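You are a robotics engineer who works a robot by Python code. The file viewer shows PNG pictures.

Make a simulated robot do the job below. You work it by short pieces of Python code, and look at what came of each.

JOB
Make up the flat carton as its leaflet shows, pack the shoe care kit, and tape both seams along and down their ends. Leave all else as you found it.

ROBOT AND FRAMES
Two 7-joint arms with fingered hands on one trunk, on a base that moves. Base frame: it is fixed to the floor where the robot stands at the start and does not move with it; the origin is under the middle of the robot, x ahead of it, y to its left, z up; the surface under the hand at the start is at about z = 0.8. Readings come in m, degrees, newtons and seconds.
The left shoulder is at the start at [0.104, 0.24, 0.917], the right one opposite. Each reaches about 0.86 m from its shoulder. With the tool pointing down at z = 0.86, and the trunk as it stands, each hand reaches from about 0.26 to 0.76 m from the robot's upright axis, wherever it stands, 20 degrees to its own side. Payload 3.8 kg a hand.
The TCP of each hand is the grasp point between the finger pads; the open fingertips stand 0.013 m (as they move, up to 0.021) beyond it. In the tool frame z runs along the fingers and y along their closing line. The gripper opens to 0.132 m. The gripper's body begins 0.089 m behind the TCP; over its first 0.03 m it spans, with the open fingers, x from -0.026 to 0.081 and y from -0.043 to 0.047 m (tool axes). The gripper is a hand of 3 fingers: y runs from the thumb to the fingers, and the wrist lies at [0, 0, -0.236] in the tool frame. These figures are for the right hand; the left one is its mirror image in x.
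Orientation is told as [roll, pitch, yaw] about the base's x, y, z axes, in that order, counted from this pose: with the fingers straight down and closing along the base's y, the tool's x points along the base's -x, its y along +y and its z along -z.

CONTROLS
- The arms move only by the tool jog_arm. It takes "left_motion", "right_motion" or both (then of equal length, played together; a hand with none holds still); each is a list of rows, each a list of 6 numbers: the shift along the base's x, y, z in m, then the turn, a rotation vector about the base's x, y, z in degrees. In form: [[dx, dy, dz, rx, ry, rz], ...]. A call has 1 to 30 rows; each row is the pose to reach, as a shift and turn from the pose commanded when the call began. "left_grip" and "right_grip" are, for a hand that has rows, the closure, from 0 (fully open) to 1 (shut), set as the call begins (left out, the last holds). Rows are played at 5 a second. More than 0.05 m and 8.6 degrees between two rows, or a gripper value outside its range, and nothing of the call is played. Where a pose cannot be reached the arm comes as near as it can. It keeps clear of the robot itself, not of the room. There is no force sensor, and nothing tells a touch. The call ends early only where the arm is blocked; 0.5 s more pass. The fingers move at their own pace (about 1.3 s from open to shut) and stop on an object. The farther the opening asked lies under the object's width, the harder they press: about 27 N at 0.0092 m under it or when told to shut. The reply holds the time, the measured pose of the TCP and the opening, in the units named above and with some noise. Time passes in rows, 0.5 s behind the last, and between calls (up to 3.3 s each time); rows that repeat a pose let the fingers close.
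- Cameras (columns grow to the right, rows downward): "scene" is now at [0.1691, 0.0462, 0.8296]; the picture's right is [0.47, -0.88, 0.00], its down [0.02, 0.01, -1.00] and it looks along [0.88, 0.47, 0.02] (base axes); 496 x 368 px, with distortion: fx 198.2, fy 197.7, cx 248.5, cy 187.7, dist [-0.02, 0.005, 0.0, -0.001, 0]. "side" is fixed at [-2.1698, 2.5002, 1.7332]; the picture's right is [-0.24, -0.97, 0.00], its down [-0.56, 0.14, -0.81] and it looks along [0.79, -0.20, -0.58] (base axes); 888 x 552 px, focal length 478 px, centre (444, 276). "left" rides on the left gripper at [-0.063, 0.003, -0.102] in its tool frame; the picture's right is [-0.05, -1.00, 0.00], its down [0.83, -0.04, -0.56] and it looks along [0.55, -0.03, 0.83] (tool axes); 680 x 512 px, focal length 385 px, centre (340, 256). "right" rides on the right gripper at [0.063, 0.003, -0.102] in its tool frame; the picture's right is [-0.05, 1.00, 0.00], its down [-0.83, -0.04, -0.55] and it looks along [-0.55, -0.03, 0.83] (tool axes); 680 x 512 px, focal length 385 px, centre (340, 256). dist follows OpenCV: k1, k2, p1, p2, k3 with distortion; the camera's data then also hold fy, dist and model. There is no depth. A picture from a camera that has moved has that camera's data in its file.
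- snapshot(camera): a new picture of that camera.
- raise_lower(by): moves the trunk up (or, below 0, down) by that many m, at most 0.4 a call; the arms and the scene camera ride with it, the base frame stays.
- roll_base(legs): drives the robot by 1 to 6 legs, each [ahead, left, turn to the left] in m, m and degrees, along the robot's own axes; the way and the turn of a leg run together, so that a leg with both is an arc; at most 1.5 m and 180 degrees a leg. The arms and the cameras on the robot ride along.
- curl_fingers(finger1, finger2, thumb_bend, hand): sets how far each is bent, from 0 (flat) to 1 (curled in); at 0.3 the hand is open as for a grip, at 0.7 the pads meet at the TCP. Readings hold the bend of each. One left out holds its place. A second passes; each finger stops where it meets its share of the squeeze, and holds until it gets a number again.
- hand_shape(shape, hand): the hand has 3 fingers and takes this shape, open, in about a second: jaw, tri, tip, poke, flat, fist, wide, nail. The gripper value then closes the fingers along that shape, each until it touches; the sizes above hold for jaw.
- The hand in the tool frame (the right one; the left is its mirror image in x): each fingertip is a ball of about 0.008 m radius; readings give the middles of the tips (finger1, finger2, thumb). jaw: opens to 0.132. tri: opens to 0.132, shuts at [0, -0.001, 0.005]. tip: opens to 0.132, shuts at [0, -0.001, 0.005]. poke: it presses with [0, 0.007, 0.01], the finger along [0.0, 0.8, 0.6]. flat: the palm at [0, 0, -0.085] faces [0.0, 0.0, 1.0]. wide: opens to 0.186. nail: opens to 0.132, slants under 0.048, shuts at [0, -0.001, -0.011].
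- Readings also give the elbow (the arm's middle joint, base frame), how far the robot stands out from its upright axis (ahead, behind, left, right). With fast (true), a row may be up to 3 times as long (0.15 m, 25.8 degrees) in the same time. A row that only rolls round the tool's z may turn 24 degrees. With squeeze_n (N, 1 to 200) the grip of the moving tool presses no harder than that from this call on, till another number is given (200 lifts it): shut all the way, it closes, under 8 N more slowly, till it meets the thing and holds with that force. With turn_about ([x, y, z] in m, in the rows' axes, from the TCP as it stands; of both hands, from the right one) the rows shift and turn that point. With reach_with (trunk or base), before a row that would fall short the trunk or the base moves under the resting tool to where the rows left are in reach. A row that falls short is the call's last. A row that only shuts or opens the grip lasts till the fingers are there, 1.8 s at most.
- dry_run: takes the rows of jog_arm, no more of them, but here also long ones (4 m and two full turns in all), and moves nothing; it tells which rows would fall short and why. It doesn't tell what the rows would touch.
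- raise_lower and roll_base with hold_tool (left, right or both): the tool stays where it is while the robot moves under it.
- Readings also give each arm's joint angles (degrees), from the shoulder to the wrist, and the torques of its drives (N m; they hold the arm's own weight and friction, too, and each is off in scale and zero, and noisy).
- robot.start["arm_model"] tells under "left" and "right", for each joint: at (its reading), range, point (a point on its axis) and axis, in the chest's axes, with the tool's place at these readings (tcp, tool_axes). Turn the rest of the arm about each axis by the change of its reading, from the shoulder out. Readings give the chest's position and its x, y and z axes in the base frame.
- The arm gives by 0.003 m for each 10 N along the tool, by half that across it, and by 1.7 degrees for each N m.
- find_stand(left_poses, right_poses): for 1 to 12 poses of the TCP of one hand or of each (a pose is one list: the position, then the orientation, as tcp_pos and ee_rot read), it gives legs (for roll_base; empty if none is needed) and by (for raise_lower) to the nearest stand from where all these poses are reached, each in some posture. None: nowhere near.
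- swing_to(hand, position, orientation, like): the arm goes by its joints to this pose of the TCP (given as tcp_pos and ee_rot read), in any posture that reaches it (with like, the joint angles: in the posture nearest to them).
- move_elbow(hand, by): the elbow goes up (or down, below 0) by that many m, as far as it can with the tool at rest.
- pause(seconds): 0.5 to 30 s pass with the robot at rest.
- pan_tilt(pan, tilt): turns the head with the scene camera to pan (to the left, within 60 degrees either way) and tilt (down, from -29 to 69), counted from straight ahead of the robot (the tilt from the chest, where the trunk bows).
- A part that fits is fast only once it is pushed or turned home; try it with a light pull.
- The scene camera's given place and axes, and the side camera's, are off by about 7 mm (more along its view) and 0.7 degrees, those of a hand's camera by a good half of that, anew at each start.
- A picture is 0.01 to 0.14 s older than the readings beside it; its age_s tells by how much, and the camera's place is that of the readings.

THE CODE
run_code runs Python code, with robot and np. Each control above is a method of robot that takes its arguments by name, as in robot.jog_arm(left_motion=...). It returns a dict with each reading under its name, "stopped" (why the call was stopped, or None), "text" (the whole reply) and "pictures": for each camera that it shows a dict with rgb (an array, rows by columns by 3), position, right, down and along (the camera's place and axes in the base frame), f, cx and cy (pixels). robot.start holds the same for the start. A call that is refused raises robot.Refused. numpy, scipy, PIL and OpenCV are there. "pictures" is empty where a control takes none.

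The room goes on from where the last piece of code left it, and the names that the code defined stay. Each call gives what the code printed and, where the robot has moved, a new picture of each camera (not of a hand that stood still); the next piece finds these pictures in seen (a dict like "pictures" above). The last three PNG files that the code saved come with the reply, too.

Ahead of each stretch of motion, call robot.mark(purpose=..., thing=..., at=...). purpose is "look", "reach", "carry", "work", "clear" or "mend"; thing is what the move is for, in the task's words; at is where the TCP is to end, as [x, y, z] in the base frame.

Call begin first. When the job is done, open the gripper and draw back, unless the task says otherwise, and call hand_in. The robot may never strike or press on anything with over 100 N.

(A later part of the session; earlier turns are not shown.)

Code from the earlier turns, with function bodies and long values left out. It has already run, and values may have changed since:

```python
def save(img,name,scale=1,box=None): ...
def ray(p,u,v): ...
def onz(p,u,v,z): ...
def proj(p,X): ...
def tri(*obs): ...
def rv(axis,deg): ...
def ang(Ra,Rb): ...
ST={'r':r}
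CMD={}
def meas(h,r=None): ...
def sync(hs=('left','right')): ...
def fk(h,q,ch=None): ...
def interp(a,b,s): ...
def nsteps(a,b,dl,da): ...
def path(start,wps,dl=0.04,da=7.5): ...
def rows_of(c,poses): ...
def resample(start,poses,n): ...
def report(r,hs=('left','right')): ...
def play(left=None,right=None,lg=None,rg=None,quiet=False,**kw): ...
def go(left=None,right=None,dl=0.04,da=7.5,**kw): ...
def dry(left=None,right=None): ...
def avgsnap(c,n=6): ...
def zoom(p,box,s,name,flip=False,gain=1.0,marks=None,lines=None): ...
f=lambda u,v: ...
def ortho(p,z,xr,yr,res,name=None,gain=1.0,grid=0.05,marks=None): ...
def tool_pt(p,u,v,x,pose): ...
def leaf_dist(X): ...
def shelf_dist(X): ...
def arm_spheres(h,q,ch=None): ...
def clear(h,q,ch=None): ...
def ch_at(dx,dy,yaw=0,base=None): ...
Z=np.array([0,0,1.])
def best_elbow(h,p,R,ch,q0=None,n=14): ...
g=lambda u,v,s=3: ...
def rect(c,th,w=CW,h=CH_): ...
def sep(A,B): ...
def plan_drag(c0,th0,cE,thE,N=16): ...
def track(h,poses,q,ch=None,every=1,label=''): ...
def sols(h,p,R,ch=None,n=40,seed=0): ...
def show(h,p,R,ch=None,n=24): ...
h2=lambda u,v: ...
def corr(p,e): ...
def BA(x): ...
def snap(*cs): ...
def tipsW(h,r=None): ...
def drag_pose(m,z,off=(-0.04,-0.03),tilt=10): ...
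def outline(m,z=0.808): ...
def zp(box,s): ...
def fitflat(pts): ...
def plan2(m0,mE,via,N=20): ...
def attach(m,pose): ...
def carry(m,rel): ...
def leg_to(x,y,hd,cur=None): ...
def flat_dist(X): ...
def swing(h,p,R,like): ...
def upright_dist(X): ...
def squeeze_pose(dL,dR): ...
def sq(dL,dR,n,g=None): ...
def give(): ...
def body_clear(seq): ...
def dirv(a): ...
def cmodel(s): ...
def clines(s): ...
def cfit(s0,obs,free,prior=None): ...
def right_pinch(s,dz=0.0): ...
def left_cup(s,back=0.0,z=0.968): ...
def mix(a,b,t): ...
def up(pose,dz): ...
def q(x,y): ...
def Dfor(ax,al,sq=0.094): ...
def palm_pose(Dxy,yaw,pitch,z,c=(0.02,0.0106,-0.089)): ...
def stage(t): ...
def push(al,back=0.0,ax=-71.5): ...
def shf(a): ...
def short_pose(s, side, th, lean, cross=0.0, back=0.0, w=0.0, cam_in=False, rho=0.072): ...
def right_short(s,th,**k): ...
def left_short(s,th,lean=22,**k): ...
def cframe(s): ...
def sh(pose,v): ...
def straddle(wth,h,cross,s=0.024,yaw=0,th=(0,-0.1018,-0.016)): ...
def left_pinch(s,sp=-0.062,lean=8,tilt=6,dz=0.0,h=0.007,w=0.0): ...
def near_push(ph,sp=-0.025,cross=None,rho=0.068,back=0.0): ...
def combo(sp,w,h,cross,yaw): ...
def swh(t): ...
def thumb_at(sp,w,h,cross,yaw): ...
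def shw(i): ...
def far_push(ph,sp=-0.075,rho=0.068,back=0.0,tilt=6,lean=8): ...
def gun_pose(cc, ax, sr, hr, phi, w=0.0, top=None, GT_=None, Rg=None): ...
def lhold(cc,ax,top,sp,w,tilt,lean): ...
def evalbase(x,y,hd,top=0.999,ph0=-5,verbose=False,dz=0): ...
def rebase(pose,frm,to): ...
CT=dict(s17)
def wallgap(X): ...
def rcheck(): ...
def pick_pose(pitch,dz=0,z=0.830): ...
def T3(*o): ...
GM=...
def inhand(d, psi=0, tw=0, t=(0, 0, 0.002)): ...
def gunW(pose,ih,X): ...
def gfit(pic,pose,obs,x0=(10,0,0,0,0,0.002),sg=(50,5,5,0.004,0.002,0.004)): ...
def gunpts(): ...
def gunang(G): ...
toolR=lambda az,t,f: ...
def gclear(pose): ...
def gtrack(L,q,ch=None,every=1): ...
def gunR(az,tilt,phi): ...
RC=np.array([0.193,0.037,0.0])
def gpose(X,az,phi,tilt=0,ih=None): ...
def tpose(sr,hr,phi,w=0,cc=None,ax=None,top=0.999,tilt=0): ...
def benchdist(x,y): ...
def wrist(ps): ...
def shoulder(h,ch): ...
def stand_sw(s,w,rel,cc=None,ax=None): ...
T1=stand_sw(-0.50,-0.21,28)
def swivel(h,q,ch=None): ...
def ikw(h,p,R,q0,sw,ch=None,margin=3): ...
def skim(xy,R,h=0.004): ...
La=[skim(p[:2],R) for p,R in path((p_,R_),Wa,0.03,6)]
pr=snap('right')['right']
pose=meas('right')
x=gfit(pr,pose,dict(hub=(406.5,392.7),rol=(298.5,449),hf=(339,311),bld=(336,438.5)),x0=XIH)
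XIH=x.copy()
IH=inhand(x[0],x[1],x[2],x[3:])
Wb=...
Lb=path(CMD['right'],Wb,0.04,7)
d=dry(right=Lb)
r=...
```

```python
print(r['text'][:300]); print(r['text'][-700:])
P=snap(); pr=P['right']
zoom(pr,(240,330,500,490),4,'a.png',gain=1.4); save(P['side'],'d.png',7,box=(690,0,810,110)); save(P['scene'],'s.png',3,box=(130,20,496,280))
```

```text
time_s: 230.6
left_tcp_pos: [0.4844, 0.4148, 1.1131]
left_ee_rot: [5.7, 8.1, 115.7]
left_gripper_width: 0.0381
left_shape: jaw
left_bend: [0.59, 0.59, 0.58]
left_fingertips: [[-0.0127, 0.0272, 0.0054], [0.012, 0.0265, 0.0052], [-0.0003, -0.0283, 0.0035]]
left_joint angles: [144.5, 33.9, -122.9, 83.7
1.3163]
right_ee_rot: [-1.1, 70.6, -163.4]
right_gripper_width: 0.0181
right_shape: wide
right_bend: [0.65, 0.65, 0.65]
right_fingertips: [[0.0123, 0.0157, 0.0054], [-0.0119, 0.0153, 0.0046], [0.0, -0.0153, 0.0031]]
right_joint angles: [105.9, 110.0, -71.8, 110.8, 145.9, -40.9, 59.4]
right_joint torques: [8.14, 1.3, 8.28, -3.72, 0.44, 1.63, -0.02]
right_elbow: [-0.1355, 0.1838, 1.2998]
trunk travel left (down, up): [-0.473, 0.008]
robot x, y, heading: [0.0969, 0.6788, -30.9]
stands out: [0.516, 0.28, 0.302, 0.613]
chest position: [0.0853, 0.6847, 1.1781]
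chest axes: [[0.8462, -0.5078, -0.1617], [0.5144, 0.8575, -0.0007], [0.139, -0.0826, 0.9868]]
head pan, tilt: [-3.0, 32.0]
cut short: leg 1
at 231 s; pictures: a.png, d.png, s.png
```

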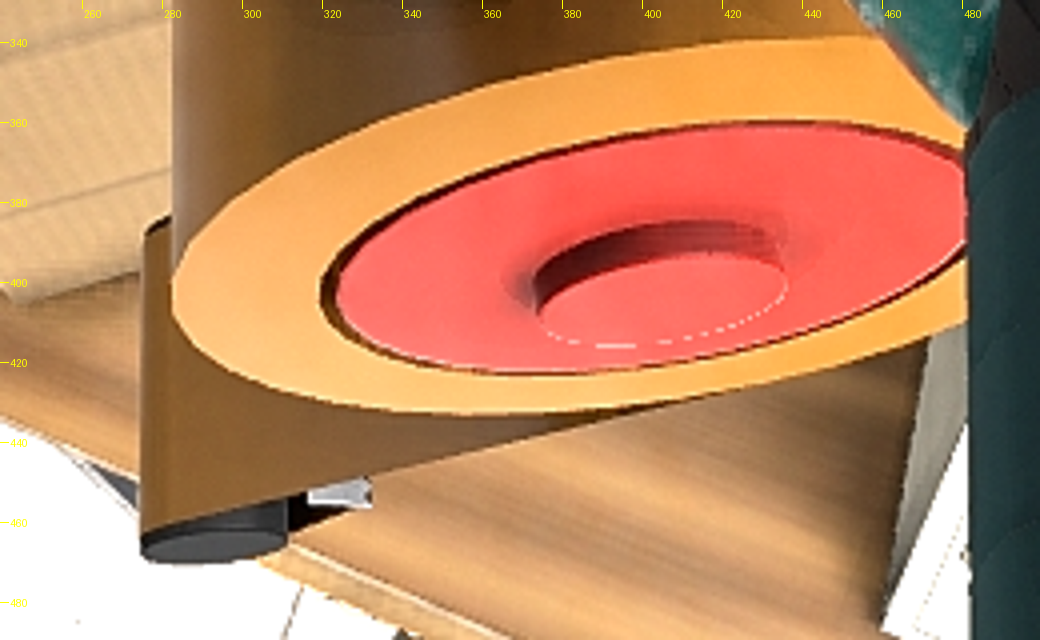

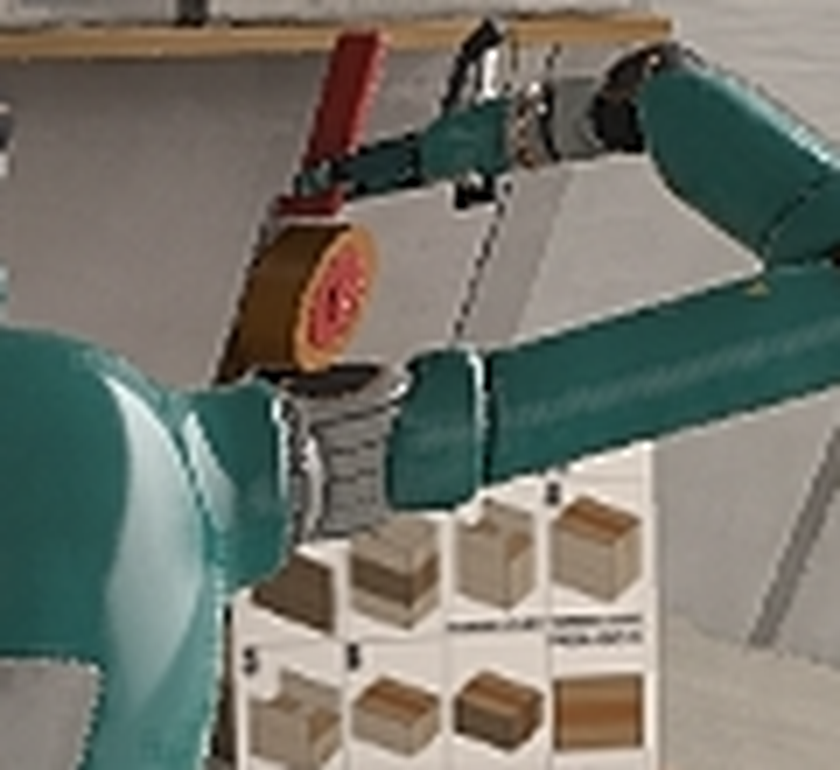

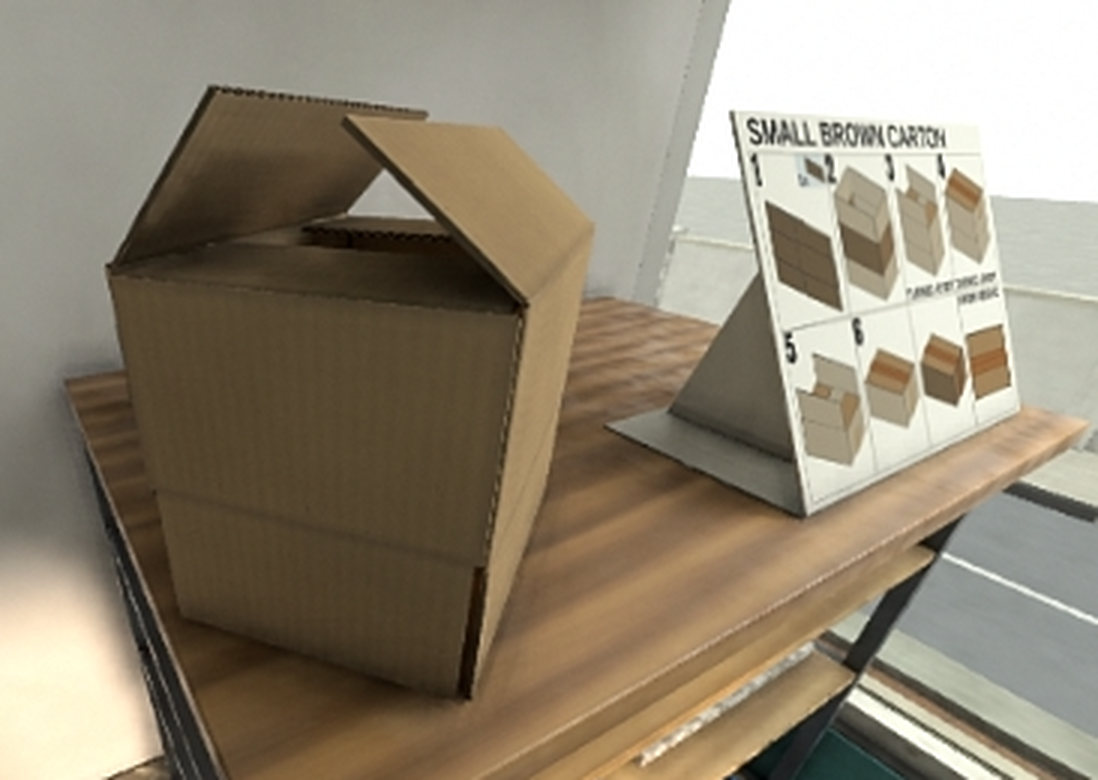

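```python
x=gfit(pr,meas('right'),dict(hub=(404.5,404),rol=(293,466),hf=(340,314),bld=(332,456)),x0=XIH); XIH=x.copy(); IH=inhand(x[0],x[1],x[2],x[3:])
S_=P['scene']; Lc=P['left']; k=lambda u,v:(130+u/3-0.33,20+v/3-0.33)
obs=[(S_,'lth0',k(110,275)),(S_,'lth1',k(522,312)),(S_,'nth1',k(595,228)),(S_,'nte0',k(345,120)),(S_,'nte1',k(500,127)),(S_,'fte1',k(212,88)),(S_,'fte0',k(428,112)),(S_,'lbe0',k(182,616)),(S_,'lbe1',k(458,695)),(S_,'nbe0',k(471,698)),
(Lc,'nte0',(343,56)),(Lc,'nte1',(362,388)),(Lc,'fte1',(478,34)),(Lc,'fte0',(427,398)),(Lc,'nth0',(216,27))]
C2=cfit(CT,obs,['x','y','z','ax','al','nt','ft','lb','nb'])
M=cmodel(C2); print(M['mid'])
zoom(Lc,(150,0,680,450),2,'a.png',gain=1.4,lines=clines(C2)); zoom(S_,(130,20,380,280),4,'s.png',gain=1.2,lines=clines(C2))
```

```text
[15.7899  0.7977  5.1905  0.0007  0.0004  0.0061] res [ 0.7  0.2  1.1  0.5 -0.4 -0.  -1.6 -0.6]
{'x': 0.4044, 'y': 0.4105, 'ax': -58.2, 'al': 87.5, 'z': 0.94, 'rx': 0, 'ry': 0, 'nt': -52.2, 'ft': -42.0, 'lt': -88, 'nb': 4.0, 'lb': -1.7, 'fb': 2.4, 'rt': -88} res [1.  3.6 1.7 2.3 1.3 3.5 1.3 1.1 2.1 2.5 2.4 2.5 0.4 1.8 2.4]
[0.5356 0.3572 0.94  ]
at 231 s; pictures: a.png, s.png
```

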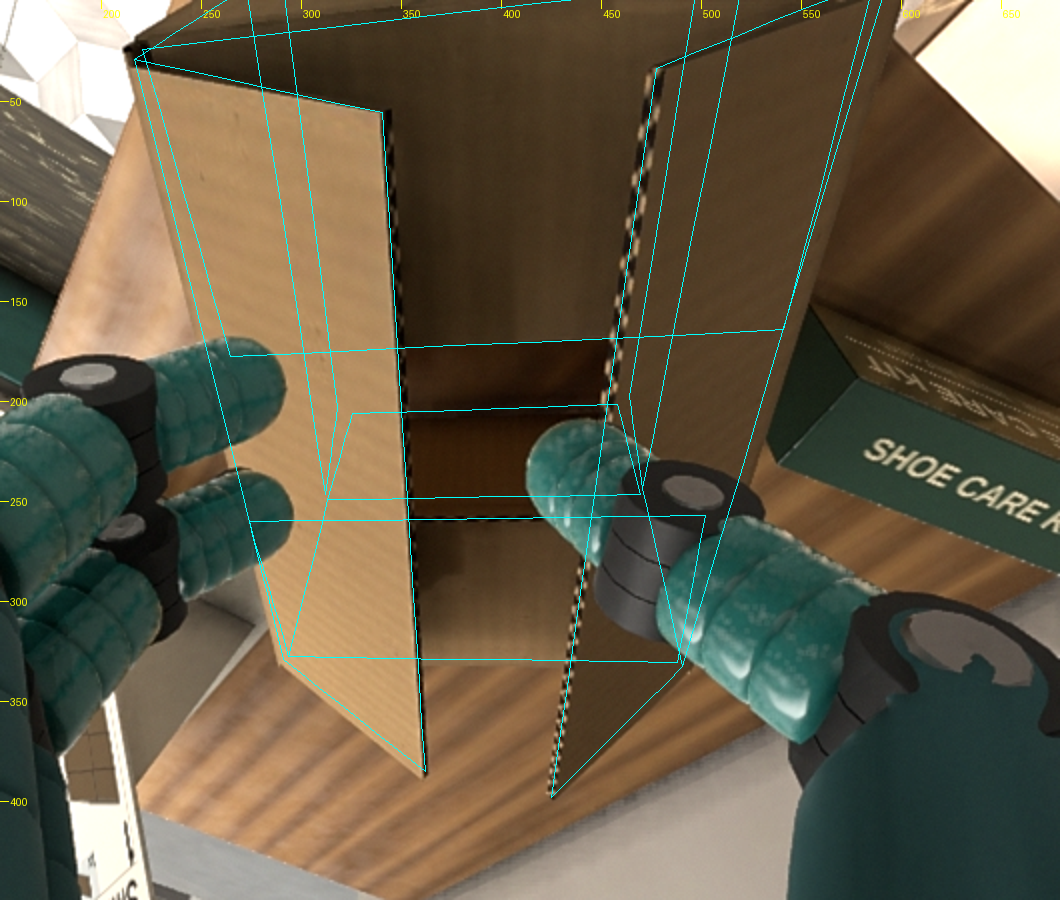

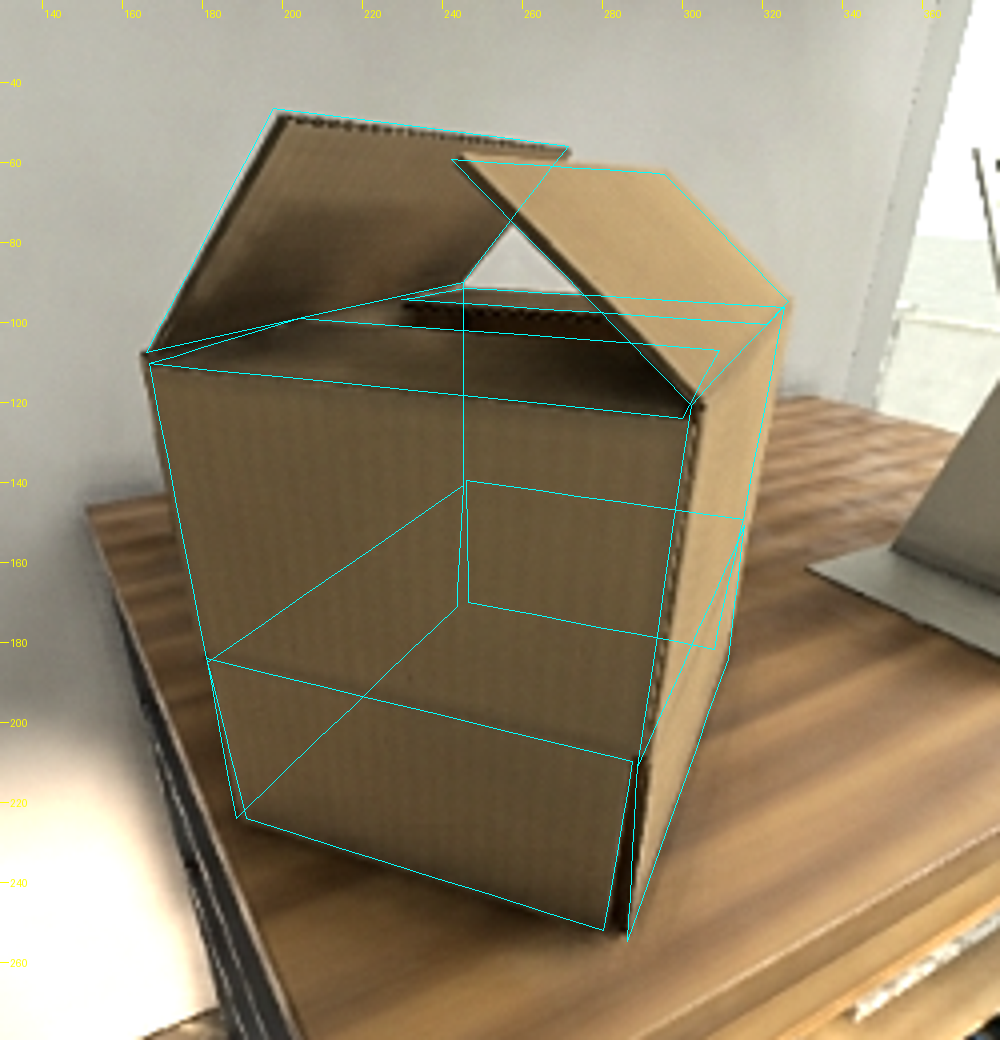

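```python
CT=C2; c=np.array([0.5356,0.358,0.94]); e=dirv(CT['ax']); far=np.cross(Z,e); TOP=0.999
def tpose(sr,hr,phi,w=0,tilt=0,daz=1.5):
    return gpose(np.r_[c[:2],TOP]+e*sr+far*w+Z*hr,CT['ax']+90+daz,phi,tilt)
def rolW(pose=None): return gunW(pose or meas('right'),IH,RC)[0]
def swt(X): return np.round([(X-c)@e,(X-c)@far,X[2]-TOP],4)
print('roller',swt(rolW()),'left',swt(meas('left')[0]))
LH=lhold(c,CT['ax'],TOP,-0.06,0,0,8)
Ll=path(CMD['left'],[sh(LH,Z*0.07+far*0.003),sh(LH,Z*0.03),sh(LH,-Z*0.002)],0.012,5)
Lr=path(CMD['right'],[tpose(0.13,0.115,0,-0.08),tpose(0.17,0.07,0,-0.02),tpose(0.165,0.0,0),tpose(0.155,-0.06,0)],0.035,6)
print(len(Ll),len(Lr))
qq=gtrack(Lr,ST['r']['right_joint angles'],every=2); ql=track('left',Ll,ST['r']['left_joint angles'],every=5)
print(dry(left=Ll,right=Lr))
# rest of the stroke
st1=path(Lr[-1],[tpose(0.131,-0.06,0),tpose(0.131,0.0,0),tpose(0.118,0.012,-5),tpose(0.05,0.012,-10)],0.03,6)
qq=gtrack(st1,qq,every=3)
```

```text
roller [-0.011  -0.2258  0.1243] left [-0.0753 -0.0136  0.1141]
11 14
0 [0.391 0.206 1.315] [105. 104. -72. 106. 147. -40.  56.] 0.0 0.0 {'leaf': 0.332, 'shelf': 0.389, 'table': 0.5} elb [-0.1   0.17  1.3 ] {'z': np.float64(0.31), 'leaf': 0.18, 'shelf': 0.3, 'win': np.float64(0.539)}
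2 [0.455 0.192 1.312] [103.  92. -72.  93. 149. -42.  48.] 0.0 0.0 {'leaf': 0.287, 'shelf': 0.322, 'table': 0.495} elb [-0.03  0.16  1.3 ] {'z': np.float64(0.308), 'leaf': 0.15, 'shelf': 0.235, 'win': np.float64(0.532)}
4 [0.519 0.179 1.309] [102.  79. -71.  76. 152. -48.  40.] 0.0 0.0 {'leaf': 0.25, 'shelf': 0.256, 'table': 0.491} elb [0.04 0.15 1.29] {'z': np.float64(0.305), 'leaf': 0.126, 'shelf': 0.171, 'win': np.float64(0.526)}
6 [0.575 0.171 1.293] [101.  67. -70.  60. 152. -52.  34.] 0.0 0.0 {'leaf': 0.218, 'shelf': 0.199, 'table': 0.473} elb [0.1  0.16 1.28] {'z': np.float64(0.289), 'leaf': 0.118, 'shelf': 0.125, 'win': np.float64(0.524)}
8 [0.623 0.17  1.263] [100.  56. -70.  46. 152. -54.  28.] 0.0 0.0 {'leaf': 0.185, 'shelf': 0.157, 'table': 0.443} elb [0.16 0.18 1.26] {'z': np.float64(0.259), 'leaf': 0.126, 'shelf': 0.092, 'win': np.float64(0.526)}
10 [0.633 0.179 1.216] [ 95.  56. -69.  51. 153. -49.  26.] 0.0 0.0 {'leaf': 0.144, 'shelf': 0.159, 'table': 0.397} elb [0.16 0.18 1.24] {'z': np.float64(0.212), 'leaf': 0.128, 'shelf': 0.085, 'win': np.float64(0.537)}
12 [0.635 0.189 1.163] [ 89.  56. -68.  56. 154. -44.  22.] 0.0 0.0 {'leaf': 0.1, 'shelf': 0.176, 'table': 0.343} elb [0.15 0.17 1.21] {'z': np.float64(0.159), 'leaf': 0.138, 'shelf': 0.109, 'win': np.float64(0.546)}
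13 [0.632 0.193 1.133] [ 86.  56. -67.  59. 154. -41.  20.] 0.0 0.0 {'leaf': 0.077, 'shelf': 0.193, 'table': 0.313} elb [0.14 0.17 1.19] {'z': np.float64(0.129), 'leaf': 0.136, 'shelf': 0.133, 'win': np.float64(0.55)}
 0 [ 145.   32. -124.   83.  -31.   59.  107.] 0.0 0.0 {'leaf': 0.345, 'shelf': 0.221, 'table': 0.357} elb [0.43 0.73 1.43]
 5 [ 143.   27. -129.   83.  -34.   54.  114.] 0.0 0.0 {'leaf': 0.324, 'shelf': 0.227, 'table': 0.314} elb [0.43 0.7  1.42]
 10 [ 140.   25. -130.   85.  -35.   47.  116.] 0.0 0.0 {'leaf': 0.313, 'shelf': 0.242, 'table': 0.262} elb [0.43 0.69 1.4 ]
every row is in reach
left fingertips at the last pose, as now bent (base frame): [[0.475, 0.405, 1.003], [0.488, 0.385, 1.007], [0.528, 0.424, 1.006]]
right fingertips at the last pose, as now bent (base frame): [[0.647, 0.182, 1.144], [0.641, 0.179, 1.121], [0.627, 0.208, 1.133]]
0 [0.619 0.213 1.133] [ 85.  60. -68.  68. 153. -36.  22.] 0.0 0.0 {'leaf': 0.091, 'shelf': 0.205, 'table': 0.313} elb [0.12 0.16 1.2 ] {'z': np.float64(0.129), 'leaf': 0.135, 'shelf': 0.142, 'win': np.float64(0.57)}
3 [0.622 0.21  1.201] [ 94.  60. -71.  62. 154. -43.  32.] 0.0 0.0 {'leaf': 0.143, 'shelf': 0.171, 'table': 0.382} elb [0.13 0.17 1.23] {'z': np.float64(0.201), 'leaf': 0.137, 'shelf': 0.097, 'win': np.float64(0.573)}
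5 [0.595 0.254 1.196] [ 94.  66. -74.  79. 154. -34.  41.] 0.0 0.0 {'leaf': 0.165, 'shelf': 0.197, 'table': 0.377} elb [0.1  0.16 1.24] {'z': np.float64(0.201), 'leaf': 0.153, 'shelf': 0.123, 'win': np.float64(0.621)}
at 231 s; pictures: scene, side
```

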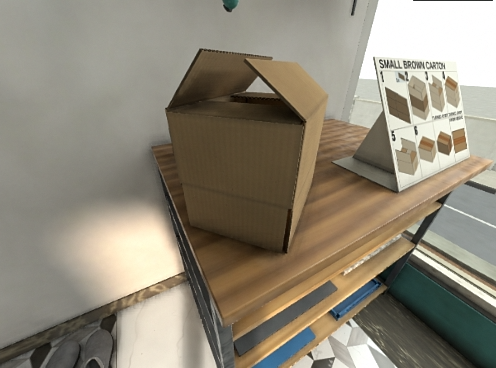

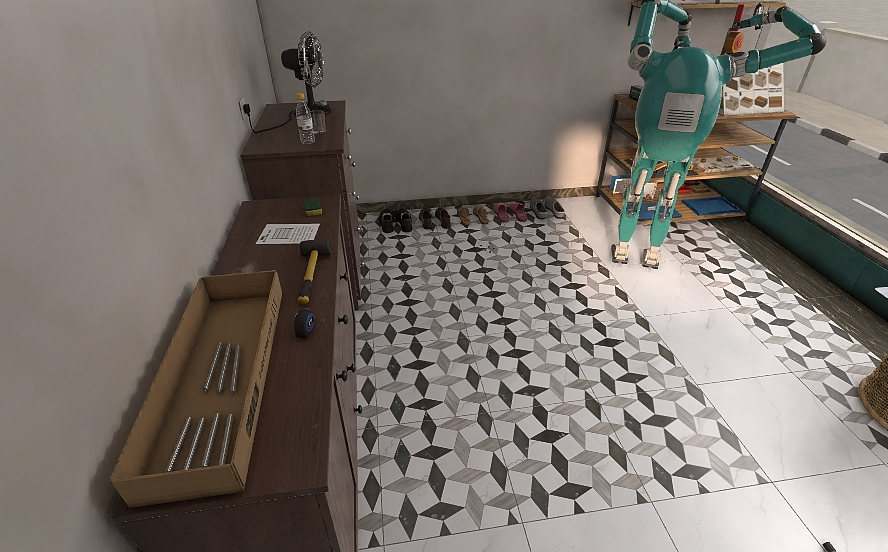

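```python
robot.mark(purpose='look',thing='carton',at=[float(v) for v in CMD['left'][0]])
ST['r']=robot.pan_tilt(pan=-12,tilt=14)
tq0=np.array(ST['r']['left_joint torques'])
robot.mark(purpose='work',thing='long flaps of the carton',at=[float(v) for v in Ll[-1][0]])
r=play(left=Ll,right=Lr,lg=0.49); rcheck()
print('roller',swt(rolW()),'left tips',[swt(t) for t in tipsW('left')])
```

```text
left tcp [0.5029 0.4081 1.0142] rpy [0.4, 8.1, 121.6] err mm [-1.1 -0.9  4.2] deg 0.5 w 0.0639 
   q [139.9, 25.3, -129.8, 85.3, -35.6, 48.0, 115.3] elb [0.4315, 0.6933, 1.3985] tq [12.45, 1.77, 1.7, -2.6, -0.15, -0.27, 0.07]
right tcp [0.6342 0.1908 1.1361] rpy [3.1, 74.2, -148.8] err mm [ 2.1 -2.1  3.1] deg 0.1 w 0.0182 
   q [81.6, 52.9, -54.8, 56.9, 140.3, -45.0, 26.1] elb [0.1504, 0.1759, 1.1659] tq [19.06, 7.25, 8.06, 1.02, 1.01, 0.81, -0.07]
t 235.1 stopped None {} chest [0.0855, 0.6836, 1.1764] base [0.0967, 0.6785, -30.8]
clear {'leaf': 0.077, 'shelf': 0.189, 'table': 0.315} elbow wall gap 0.568
roller [ 0.158   0.0006 -0.0569] left tips [array([-0.0719, -0.0407,  0.0094]), array([-0.0474, -0.0429,  0.0121]), array([-0.0584,  0.04  ,  0.0112])]
at 235 s; pictures: scene, right, left, side
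```

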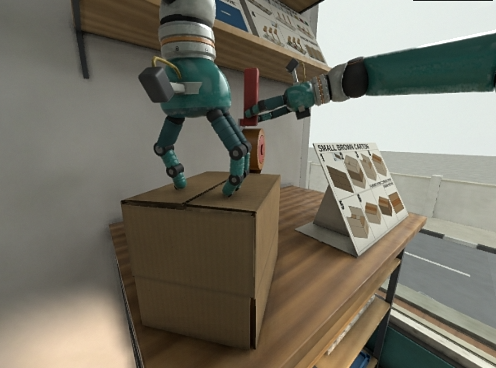

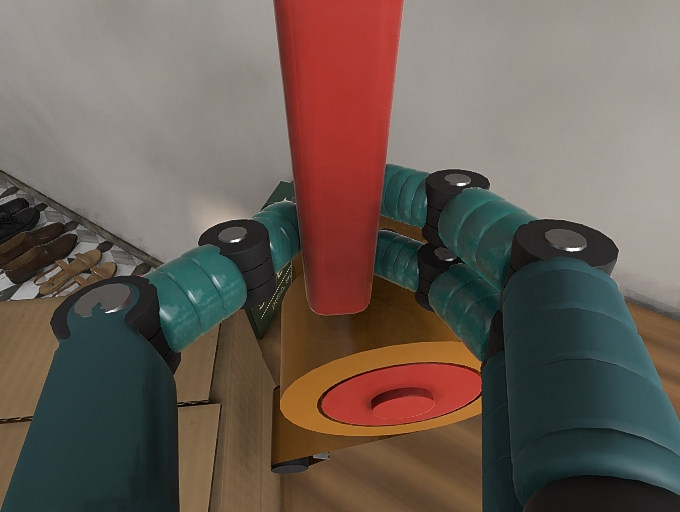

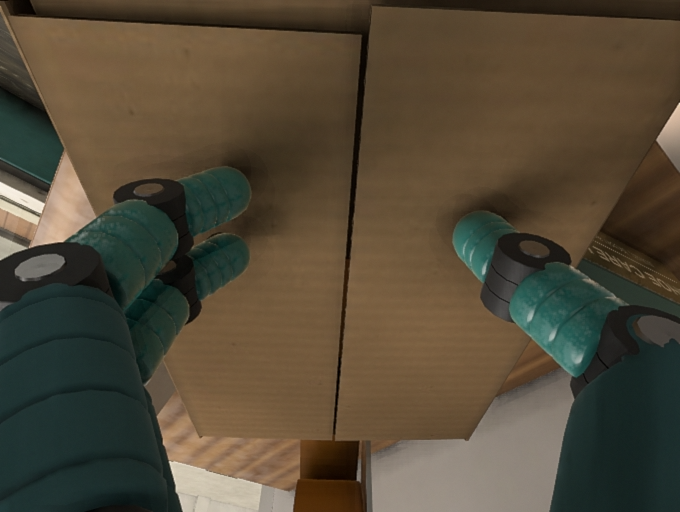

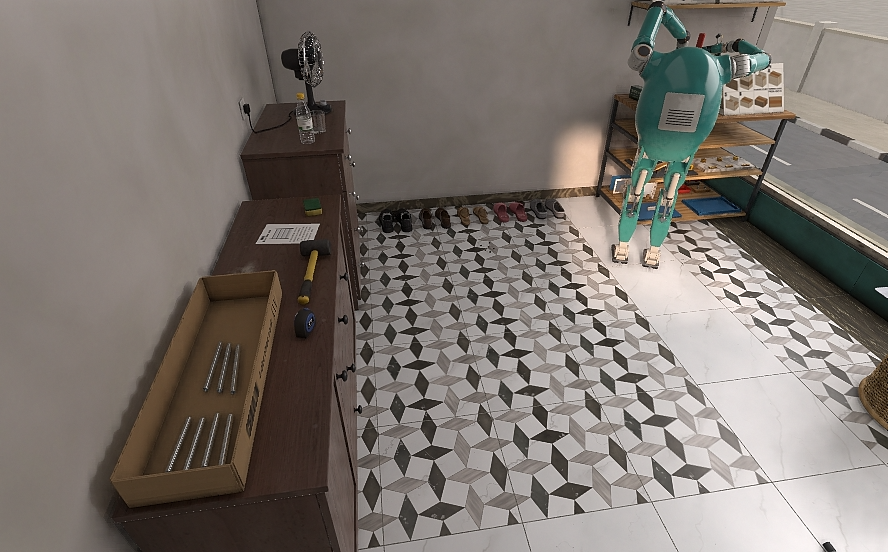

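```python
P=snap(); pr=P['right']; Lc=P['left']; S_=P['scene']
zoom(Lc,(240,400,440,512),5,'a.png',gain=1.6); zoom(pr,(160,330,420,512),4,'b.png',gain=1.6); zoom(S_,(200,50,340,200),6,'s.png',gain=1.5)
```

```text
at 235 s; pictures: a.png, b.png, s.png
```

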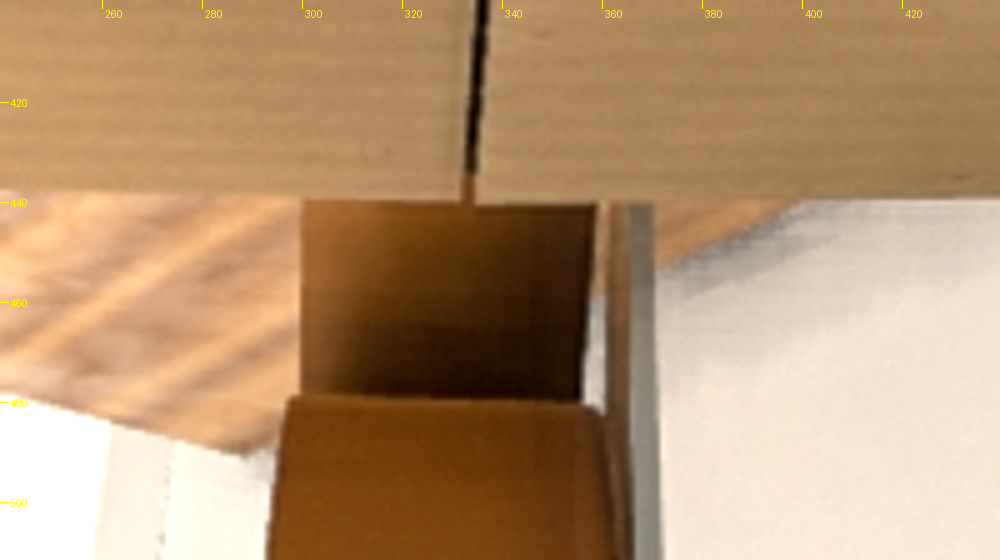

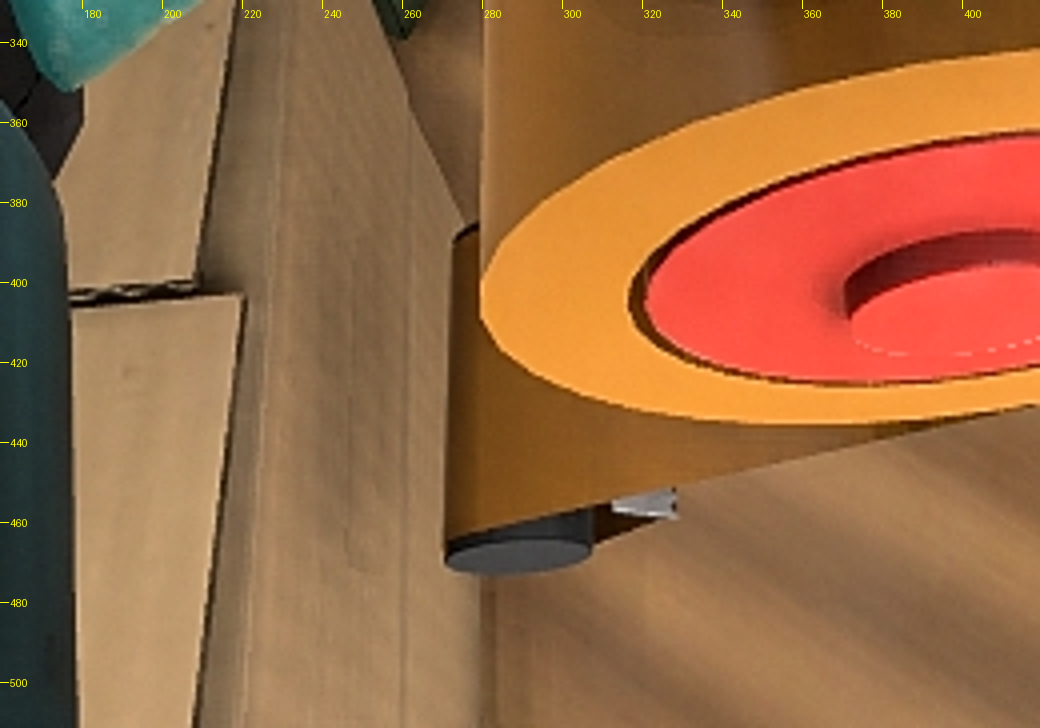

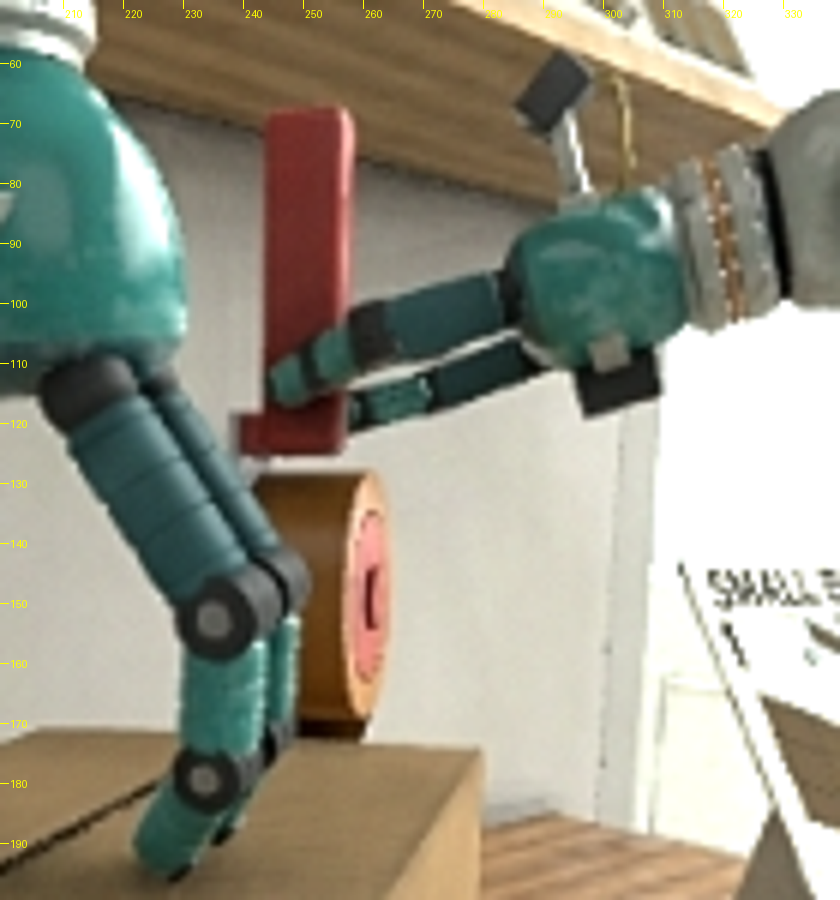

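```python
x=gfit(pr,meas('right'),dict(hub=(402.5,406.5),rol=(289,468.3),hf=(340,314.5),bld=(328.5,458.5)),x0=XIH); XIH=x.copy(); IH=inhand(x[0],x[1],x[2],x[3:])
print('roller',swt(rolW()), 'far end of roller px',proj(pr,gunW(meas('right'),IH,[0.193,0.037,-0.025])), gunang(meas('right')[1]@IH[1]))
for uv in [(230,335),(226,420),(221,510)]: print('crease',swt(onz(pr,*uv,0.996)))
for uv in [(261,420),(260,510)]: print('low crease',swt(onz(pr,*uv,0.8855)))
print('near flap corner',swt(onz(pr,220.3,403,1.0)),'far flap corner',swt(onz(pr,208,399.5,1.0)))
X=tri((pr,220.3,403),(Lc,332,440)) if 0 else None
for nm,uv in dict(seamfar=(333,440),seamnear_n=(361,34),seamnear_f=(372,7),nfar=(200,437),ffar=(468,439)).items(): print(nm,swt(onz(Lc,*uv,1.0)))
def onplane_s(p,u,v,s):
    o,d=ray(p,u,v); return o+d*(s-(o-c)@e)/(d@e)
print('roll edges',swt(onplane_s(Lc,296,490,0.175)),swt(onplane_s(Lc,361,492,0.175)),'tape',swt(onplane_s(Lc,300,442,0.19)),swt(onplane_s(Lc,358.5,442,0.19)))
```

```text
[15.2095  1.6767  4.4678 -0.0011 -0.0003  0.0073] res [ 0.6  0.2  1.2  0.4 -0.1 -0.1 -1.6 -0.5]
roller [ 0.1543  0.0001 -0.0584] far end of roller px [289.6282 393.8375] [32.7  0.5 -0.9]
crease [ 0.1214  0.0468 -0.003 ]
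crease [ 0.1249 -0.0084 -0.003 ]
crease [ 0.1274 -0.0523 -0.003 ]
low crease [ 0.1222  0.026  -0.1135]
low crease [ 0.125  -0.0389 -0.1135]
near flap corner [0.1217 0.0003 0.001 ] far flap corner [0.1142 0.003  0.001 ]
seamfar [0.1173 0.0015 0.001 ]
seamnear_n [-0.1129  0.0012  0.001 ]
seamnear_f [-0.1186  0.0033  0.001 ]
nfar [ 0.1189 -0.0834  0.001 ]
ffar [0.1097 0.0865 0.001 ]
roll edges [ 0.175  -0.0229  0.0127] [0.175  0.0237 0.0128] tape [ 0.19  -0.024 -0.027] [ 0.19    0.024  -0.0284]
at 235 s; pictures: none, as the robot has not moved
```

```python
SW=0.1243; RR=0.0114
tg=tpose(SW+RR-0.008,-0.062,0,w=0.001,daz=3)
robot.mark(purpose='work',thing='tape gun on the carton',at=[float(v) for v in tg[0]])
r=go(right=[tg],dl=0.007,da=2)
def glook(name='b.png',box=(160,330,420,512),s=4):
    global pr; pr=snap('right')['right']; zoom(pr,box,s,name,gain=1.6,marks=gunW(meas('right'),IH,list(GM.values())))
    print('roller (old hold)',swt(rolW()),'tips',ST['r']['right_fingertips'],'w',ST['r']['right_gripper_width'])
glook()
```

```text
right tcp [0.6208 0.2162 1.1338] rpy [7.2, 74.9, -142.7] err mm [1.6 0.1 0.8] deg 0.3 w 0.0182 
   q [79.0, 55.7, -53.8, 65.5, 139.7, -42.0, 27.1] elb [0.135, 0.1647, 1.1628] tq [18.34, 7.54, 8.97, 1.55, 1.2, 0.65, 0.06]
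t 237.1 stopped None {} chest [0.0857, 0.6834, 1.1764] base [0.0967, 0.6785, -30.8]
roller (old hold) [ 0.1291  0.0032 -0.0613] tips [[0.0123, 0.0157, 0.0054], [-0.0119, 0.0161, 0.0048], [0.0, -0.0153, 0.0031]] w 0.0182
at 237 s; pictures: scene, right, left, side, b.png
```

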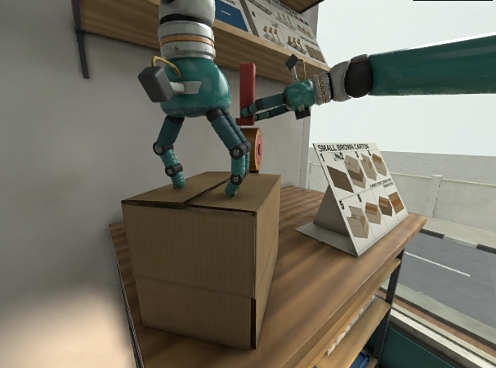

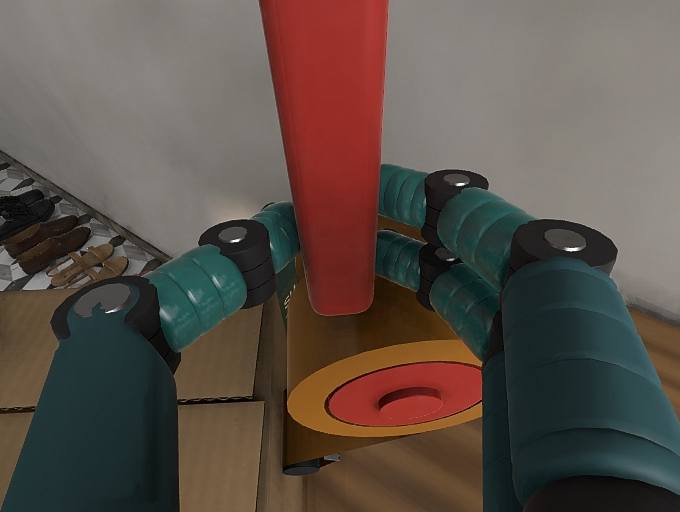

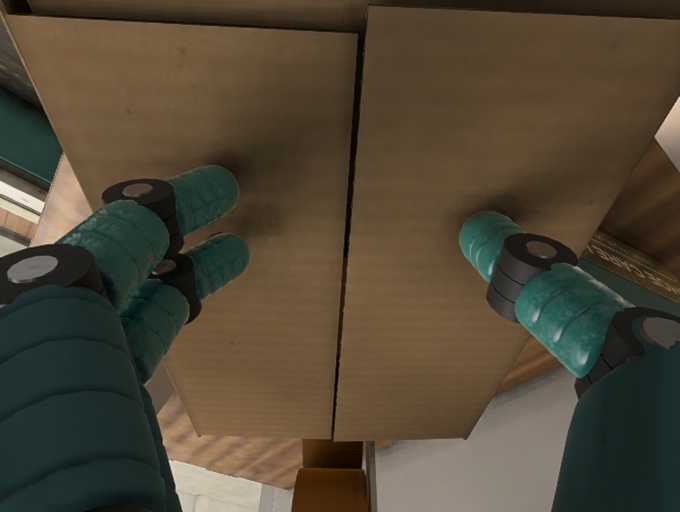

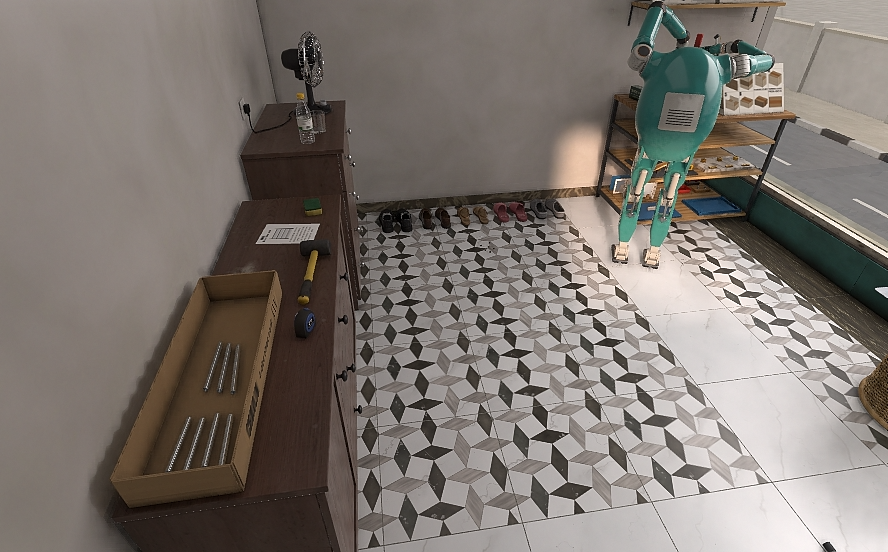

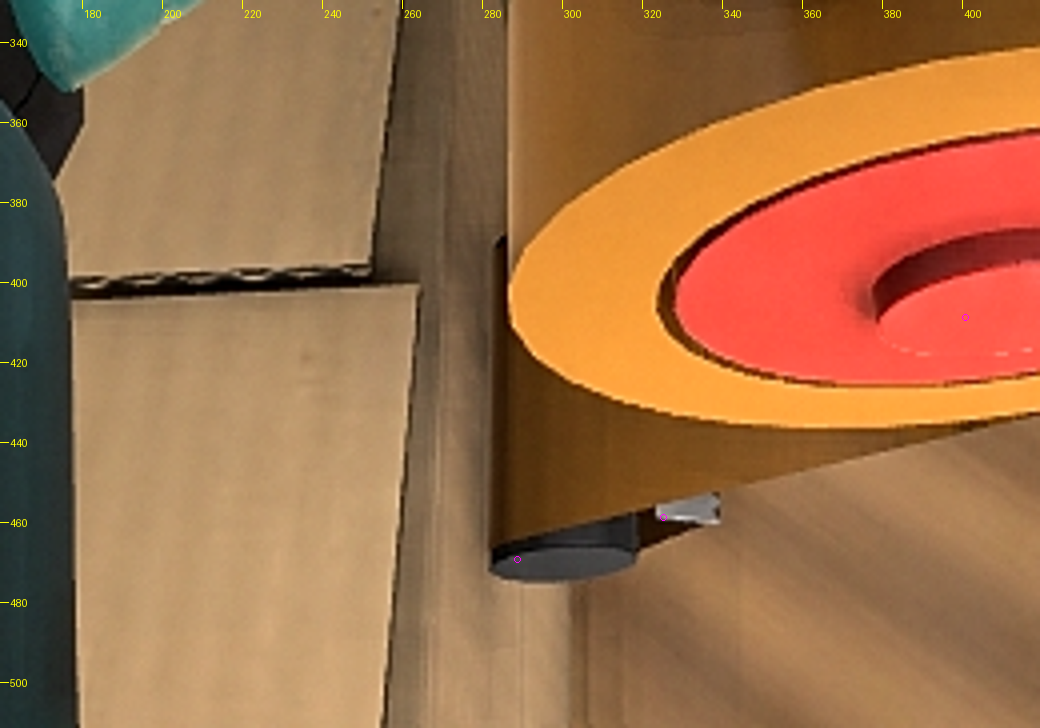

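```python
p_,R_=CMD['right']; tg=(p_,rv(far,4)@R_); print(swt(rolW(tg)))
r=go(right=[tg],dl=0.007,da=2); glook(); print(ST['r']['left_fingertips'],ST['r']['left_joint torques'])
```

```text
[ 0.1141  0.001  -0.0589]
right tcp [0.6206 0.2156 1.1344] rpy [-7.2, 74.7, -156.5] err mm [ 1.4 -0.5  1.4] deg 0.5 w 0.0182 
   q [79.6, 55.1, -54.0, 63.7, 140.7, -44.0, 29.6] elb [0.136, 0.1634, 1.1654] tq [17.96, 6.32, 8.89, 1.71, 1.58, 0.31, 0.32]
t 238.1 stopped None {} chest [0.0858, 0.6833, 1.1764] base [0.0967, 0.6785, -30.8]
roller (old hold) [ 0.1167  0.0023 -0.0579] tips [[0.0122, 0.0151, 0.0049], [-0.0125, 0.0167, 0.006], [0.0, -0.0153, 0.0031]] w 0.0182
[[-0.0119, 0.0431, 0.005], [0.012, 0.0414, 0.0051], [0.0002, -0.0427, 0.0043]] [12.78, 1.66, 2.29, -1.4, 0.05, -0.08, 0.1]
at 238 s; pictures: scene, right, side, b.png
```

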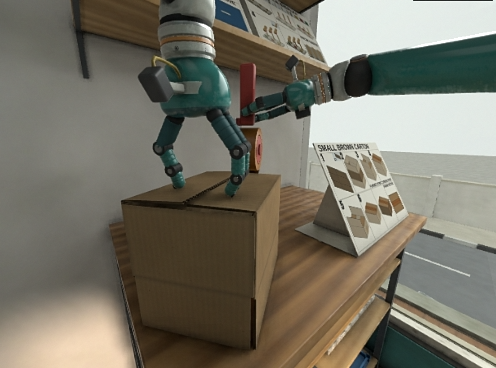

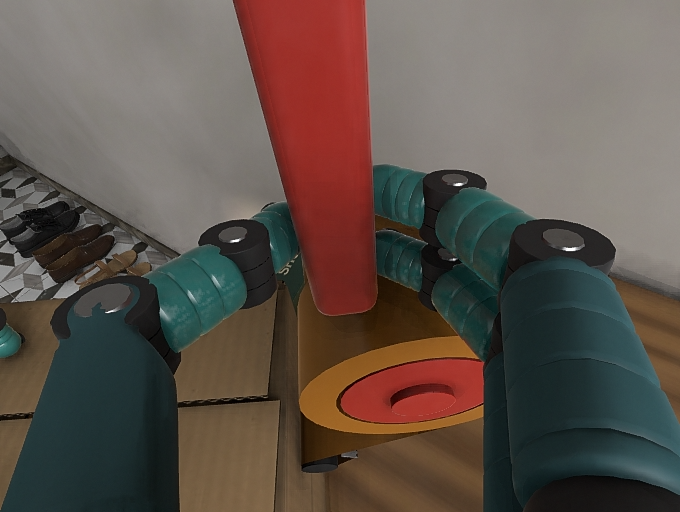

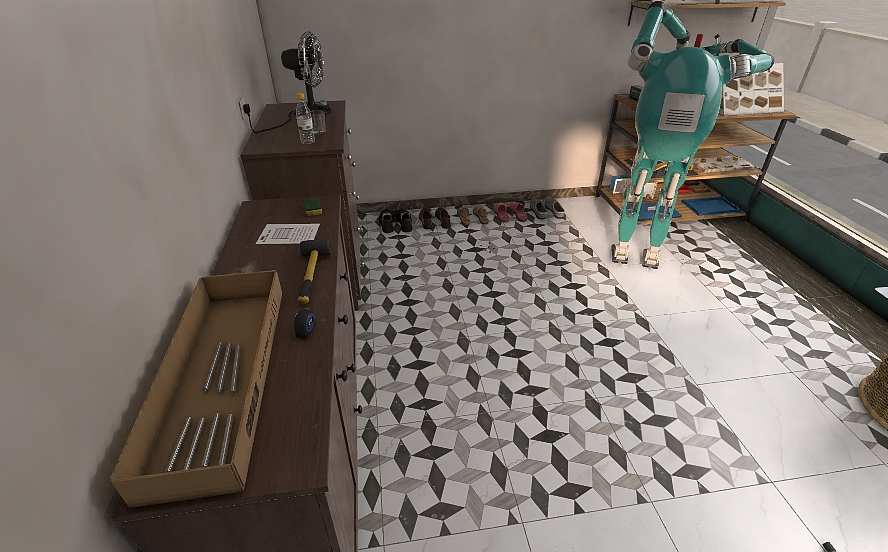

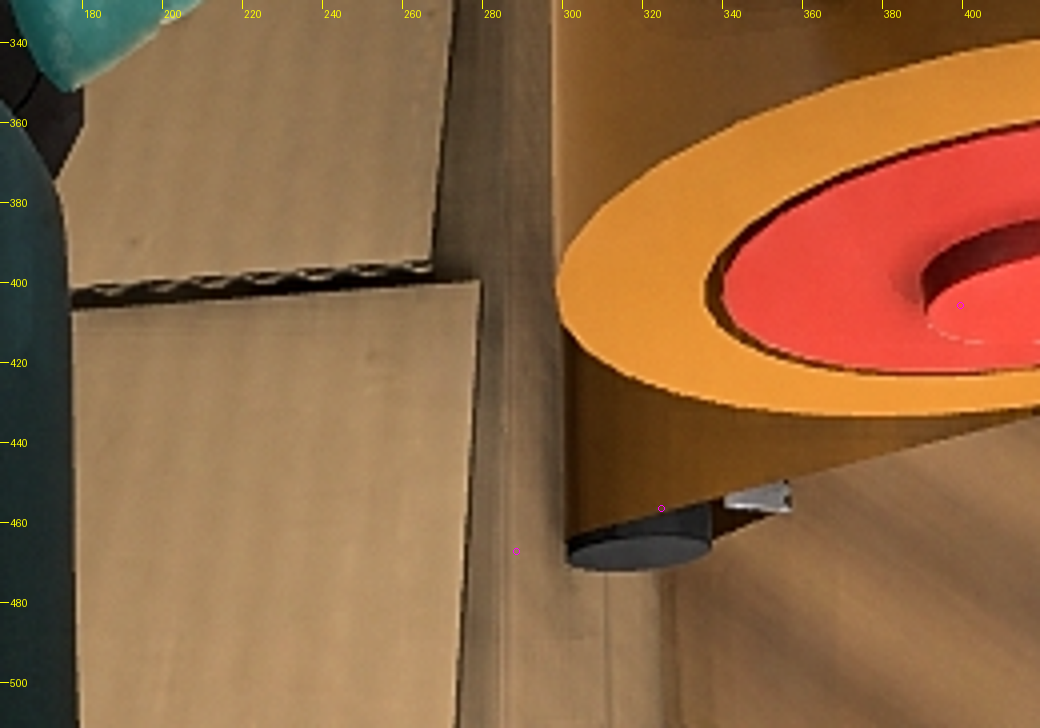

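```python
p_,R_=CMD['right']; a=(p_,rv(far,3.5)@R_); b=sh(a,Z*0.04)
robot.mark(purpose='work',thing='tape gun on the carton',at=[float(v) for v in b[0]])
r=play(right=[a,a]+path(a,[b],0.007,2)); glook(); print(ST['r']['left_fingertips'],ST['r']['left_joint torques'])
```

```text
right tcp [0.6189 0.2163 1.1725] rpy [-19.2, 74.0, -168.1] err mm [-0.3  0.2 -0.5] deg 0.7 w 0.0187 
   q [83.6, 55.8, -54.0, 62.1, 140.3, -47.1, 35.9] elb [0.14, 0.1617, 1.1833] tq [18.61, 6.31, 9.02, 1.88, 1.73, 0.25, 0.43]
t 240.2 stopped None {} chest [0.0858, 0.6833, 1.1764] base [0.0967, 0.6786, -30.8]
roller (old hold) [ 0.1042  0.0016 -0.0166] tips [[0.0122, 0.0148, 0.0042], [-0.0125, 0.0167, 0.006], [0.0, -0.0153, 0.0031]] w 0.0187
[[-0.0119, 0.0431, 0.005], [0.012, 0.0414, 0.0051], [0.0002, -0.0427, 0.0043]] [12.27, 2.13, 2.27, -1.39, -0.01, -0.05, 0.05]
at 240 s; pictures: scene, right, side, b.png
```

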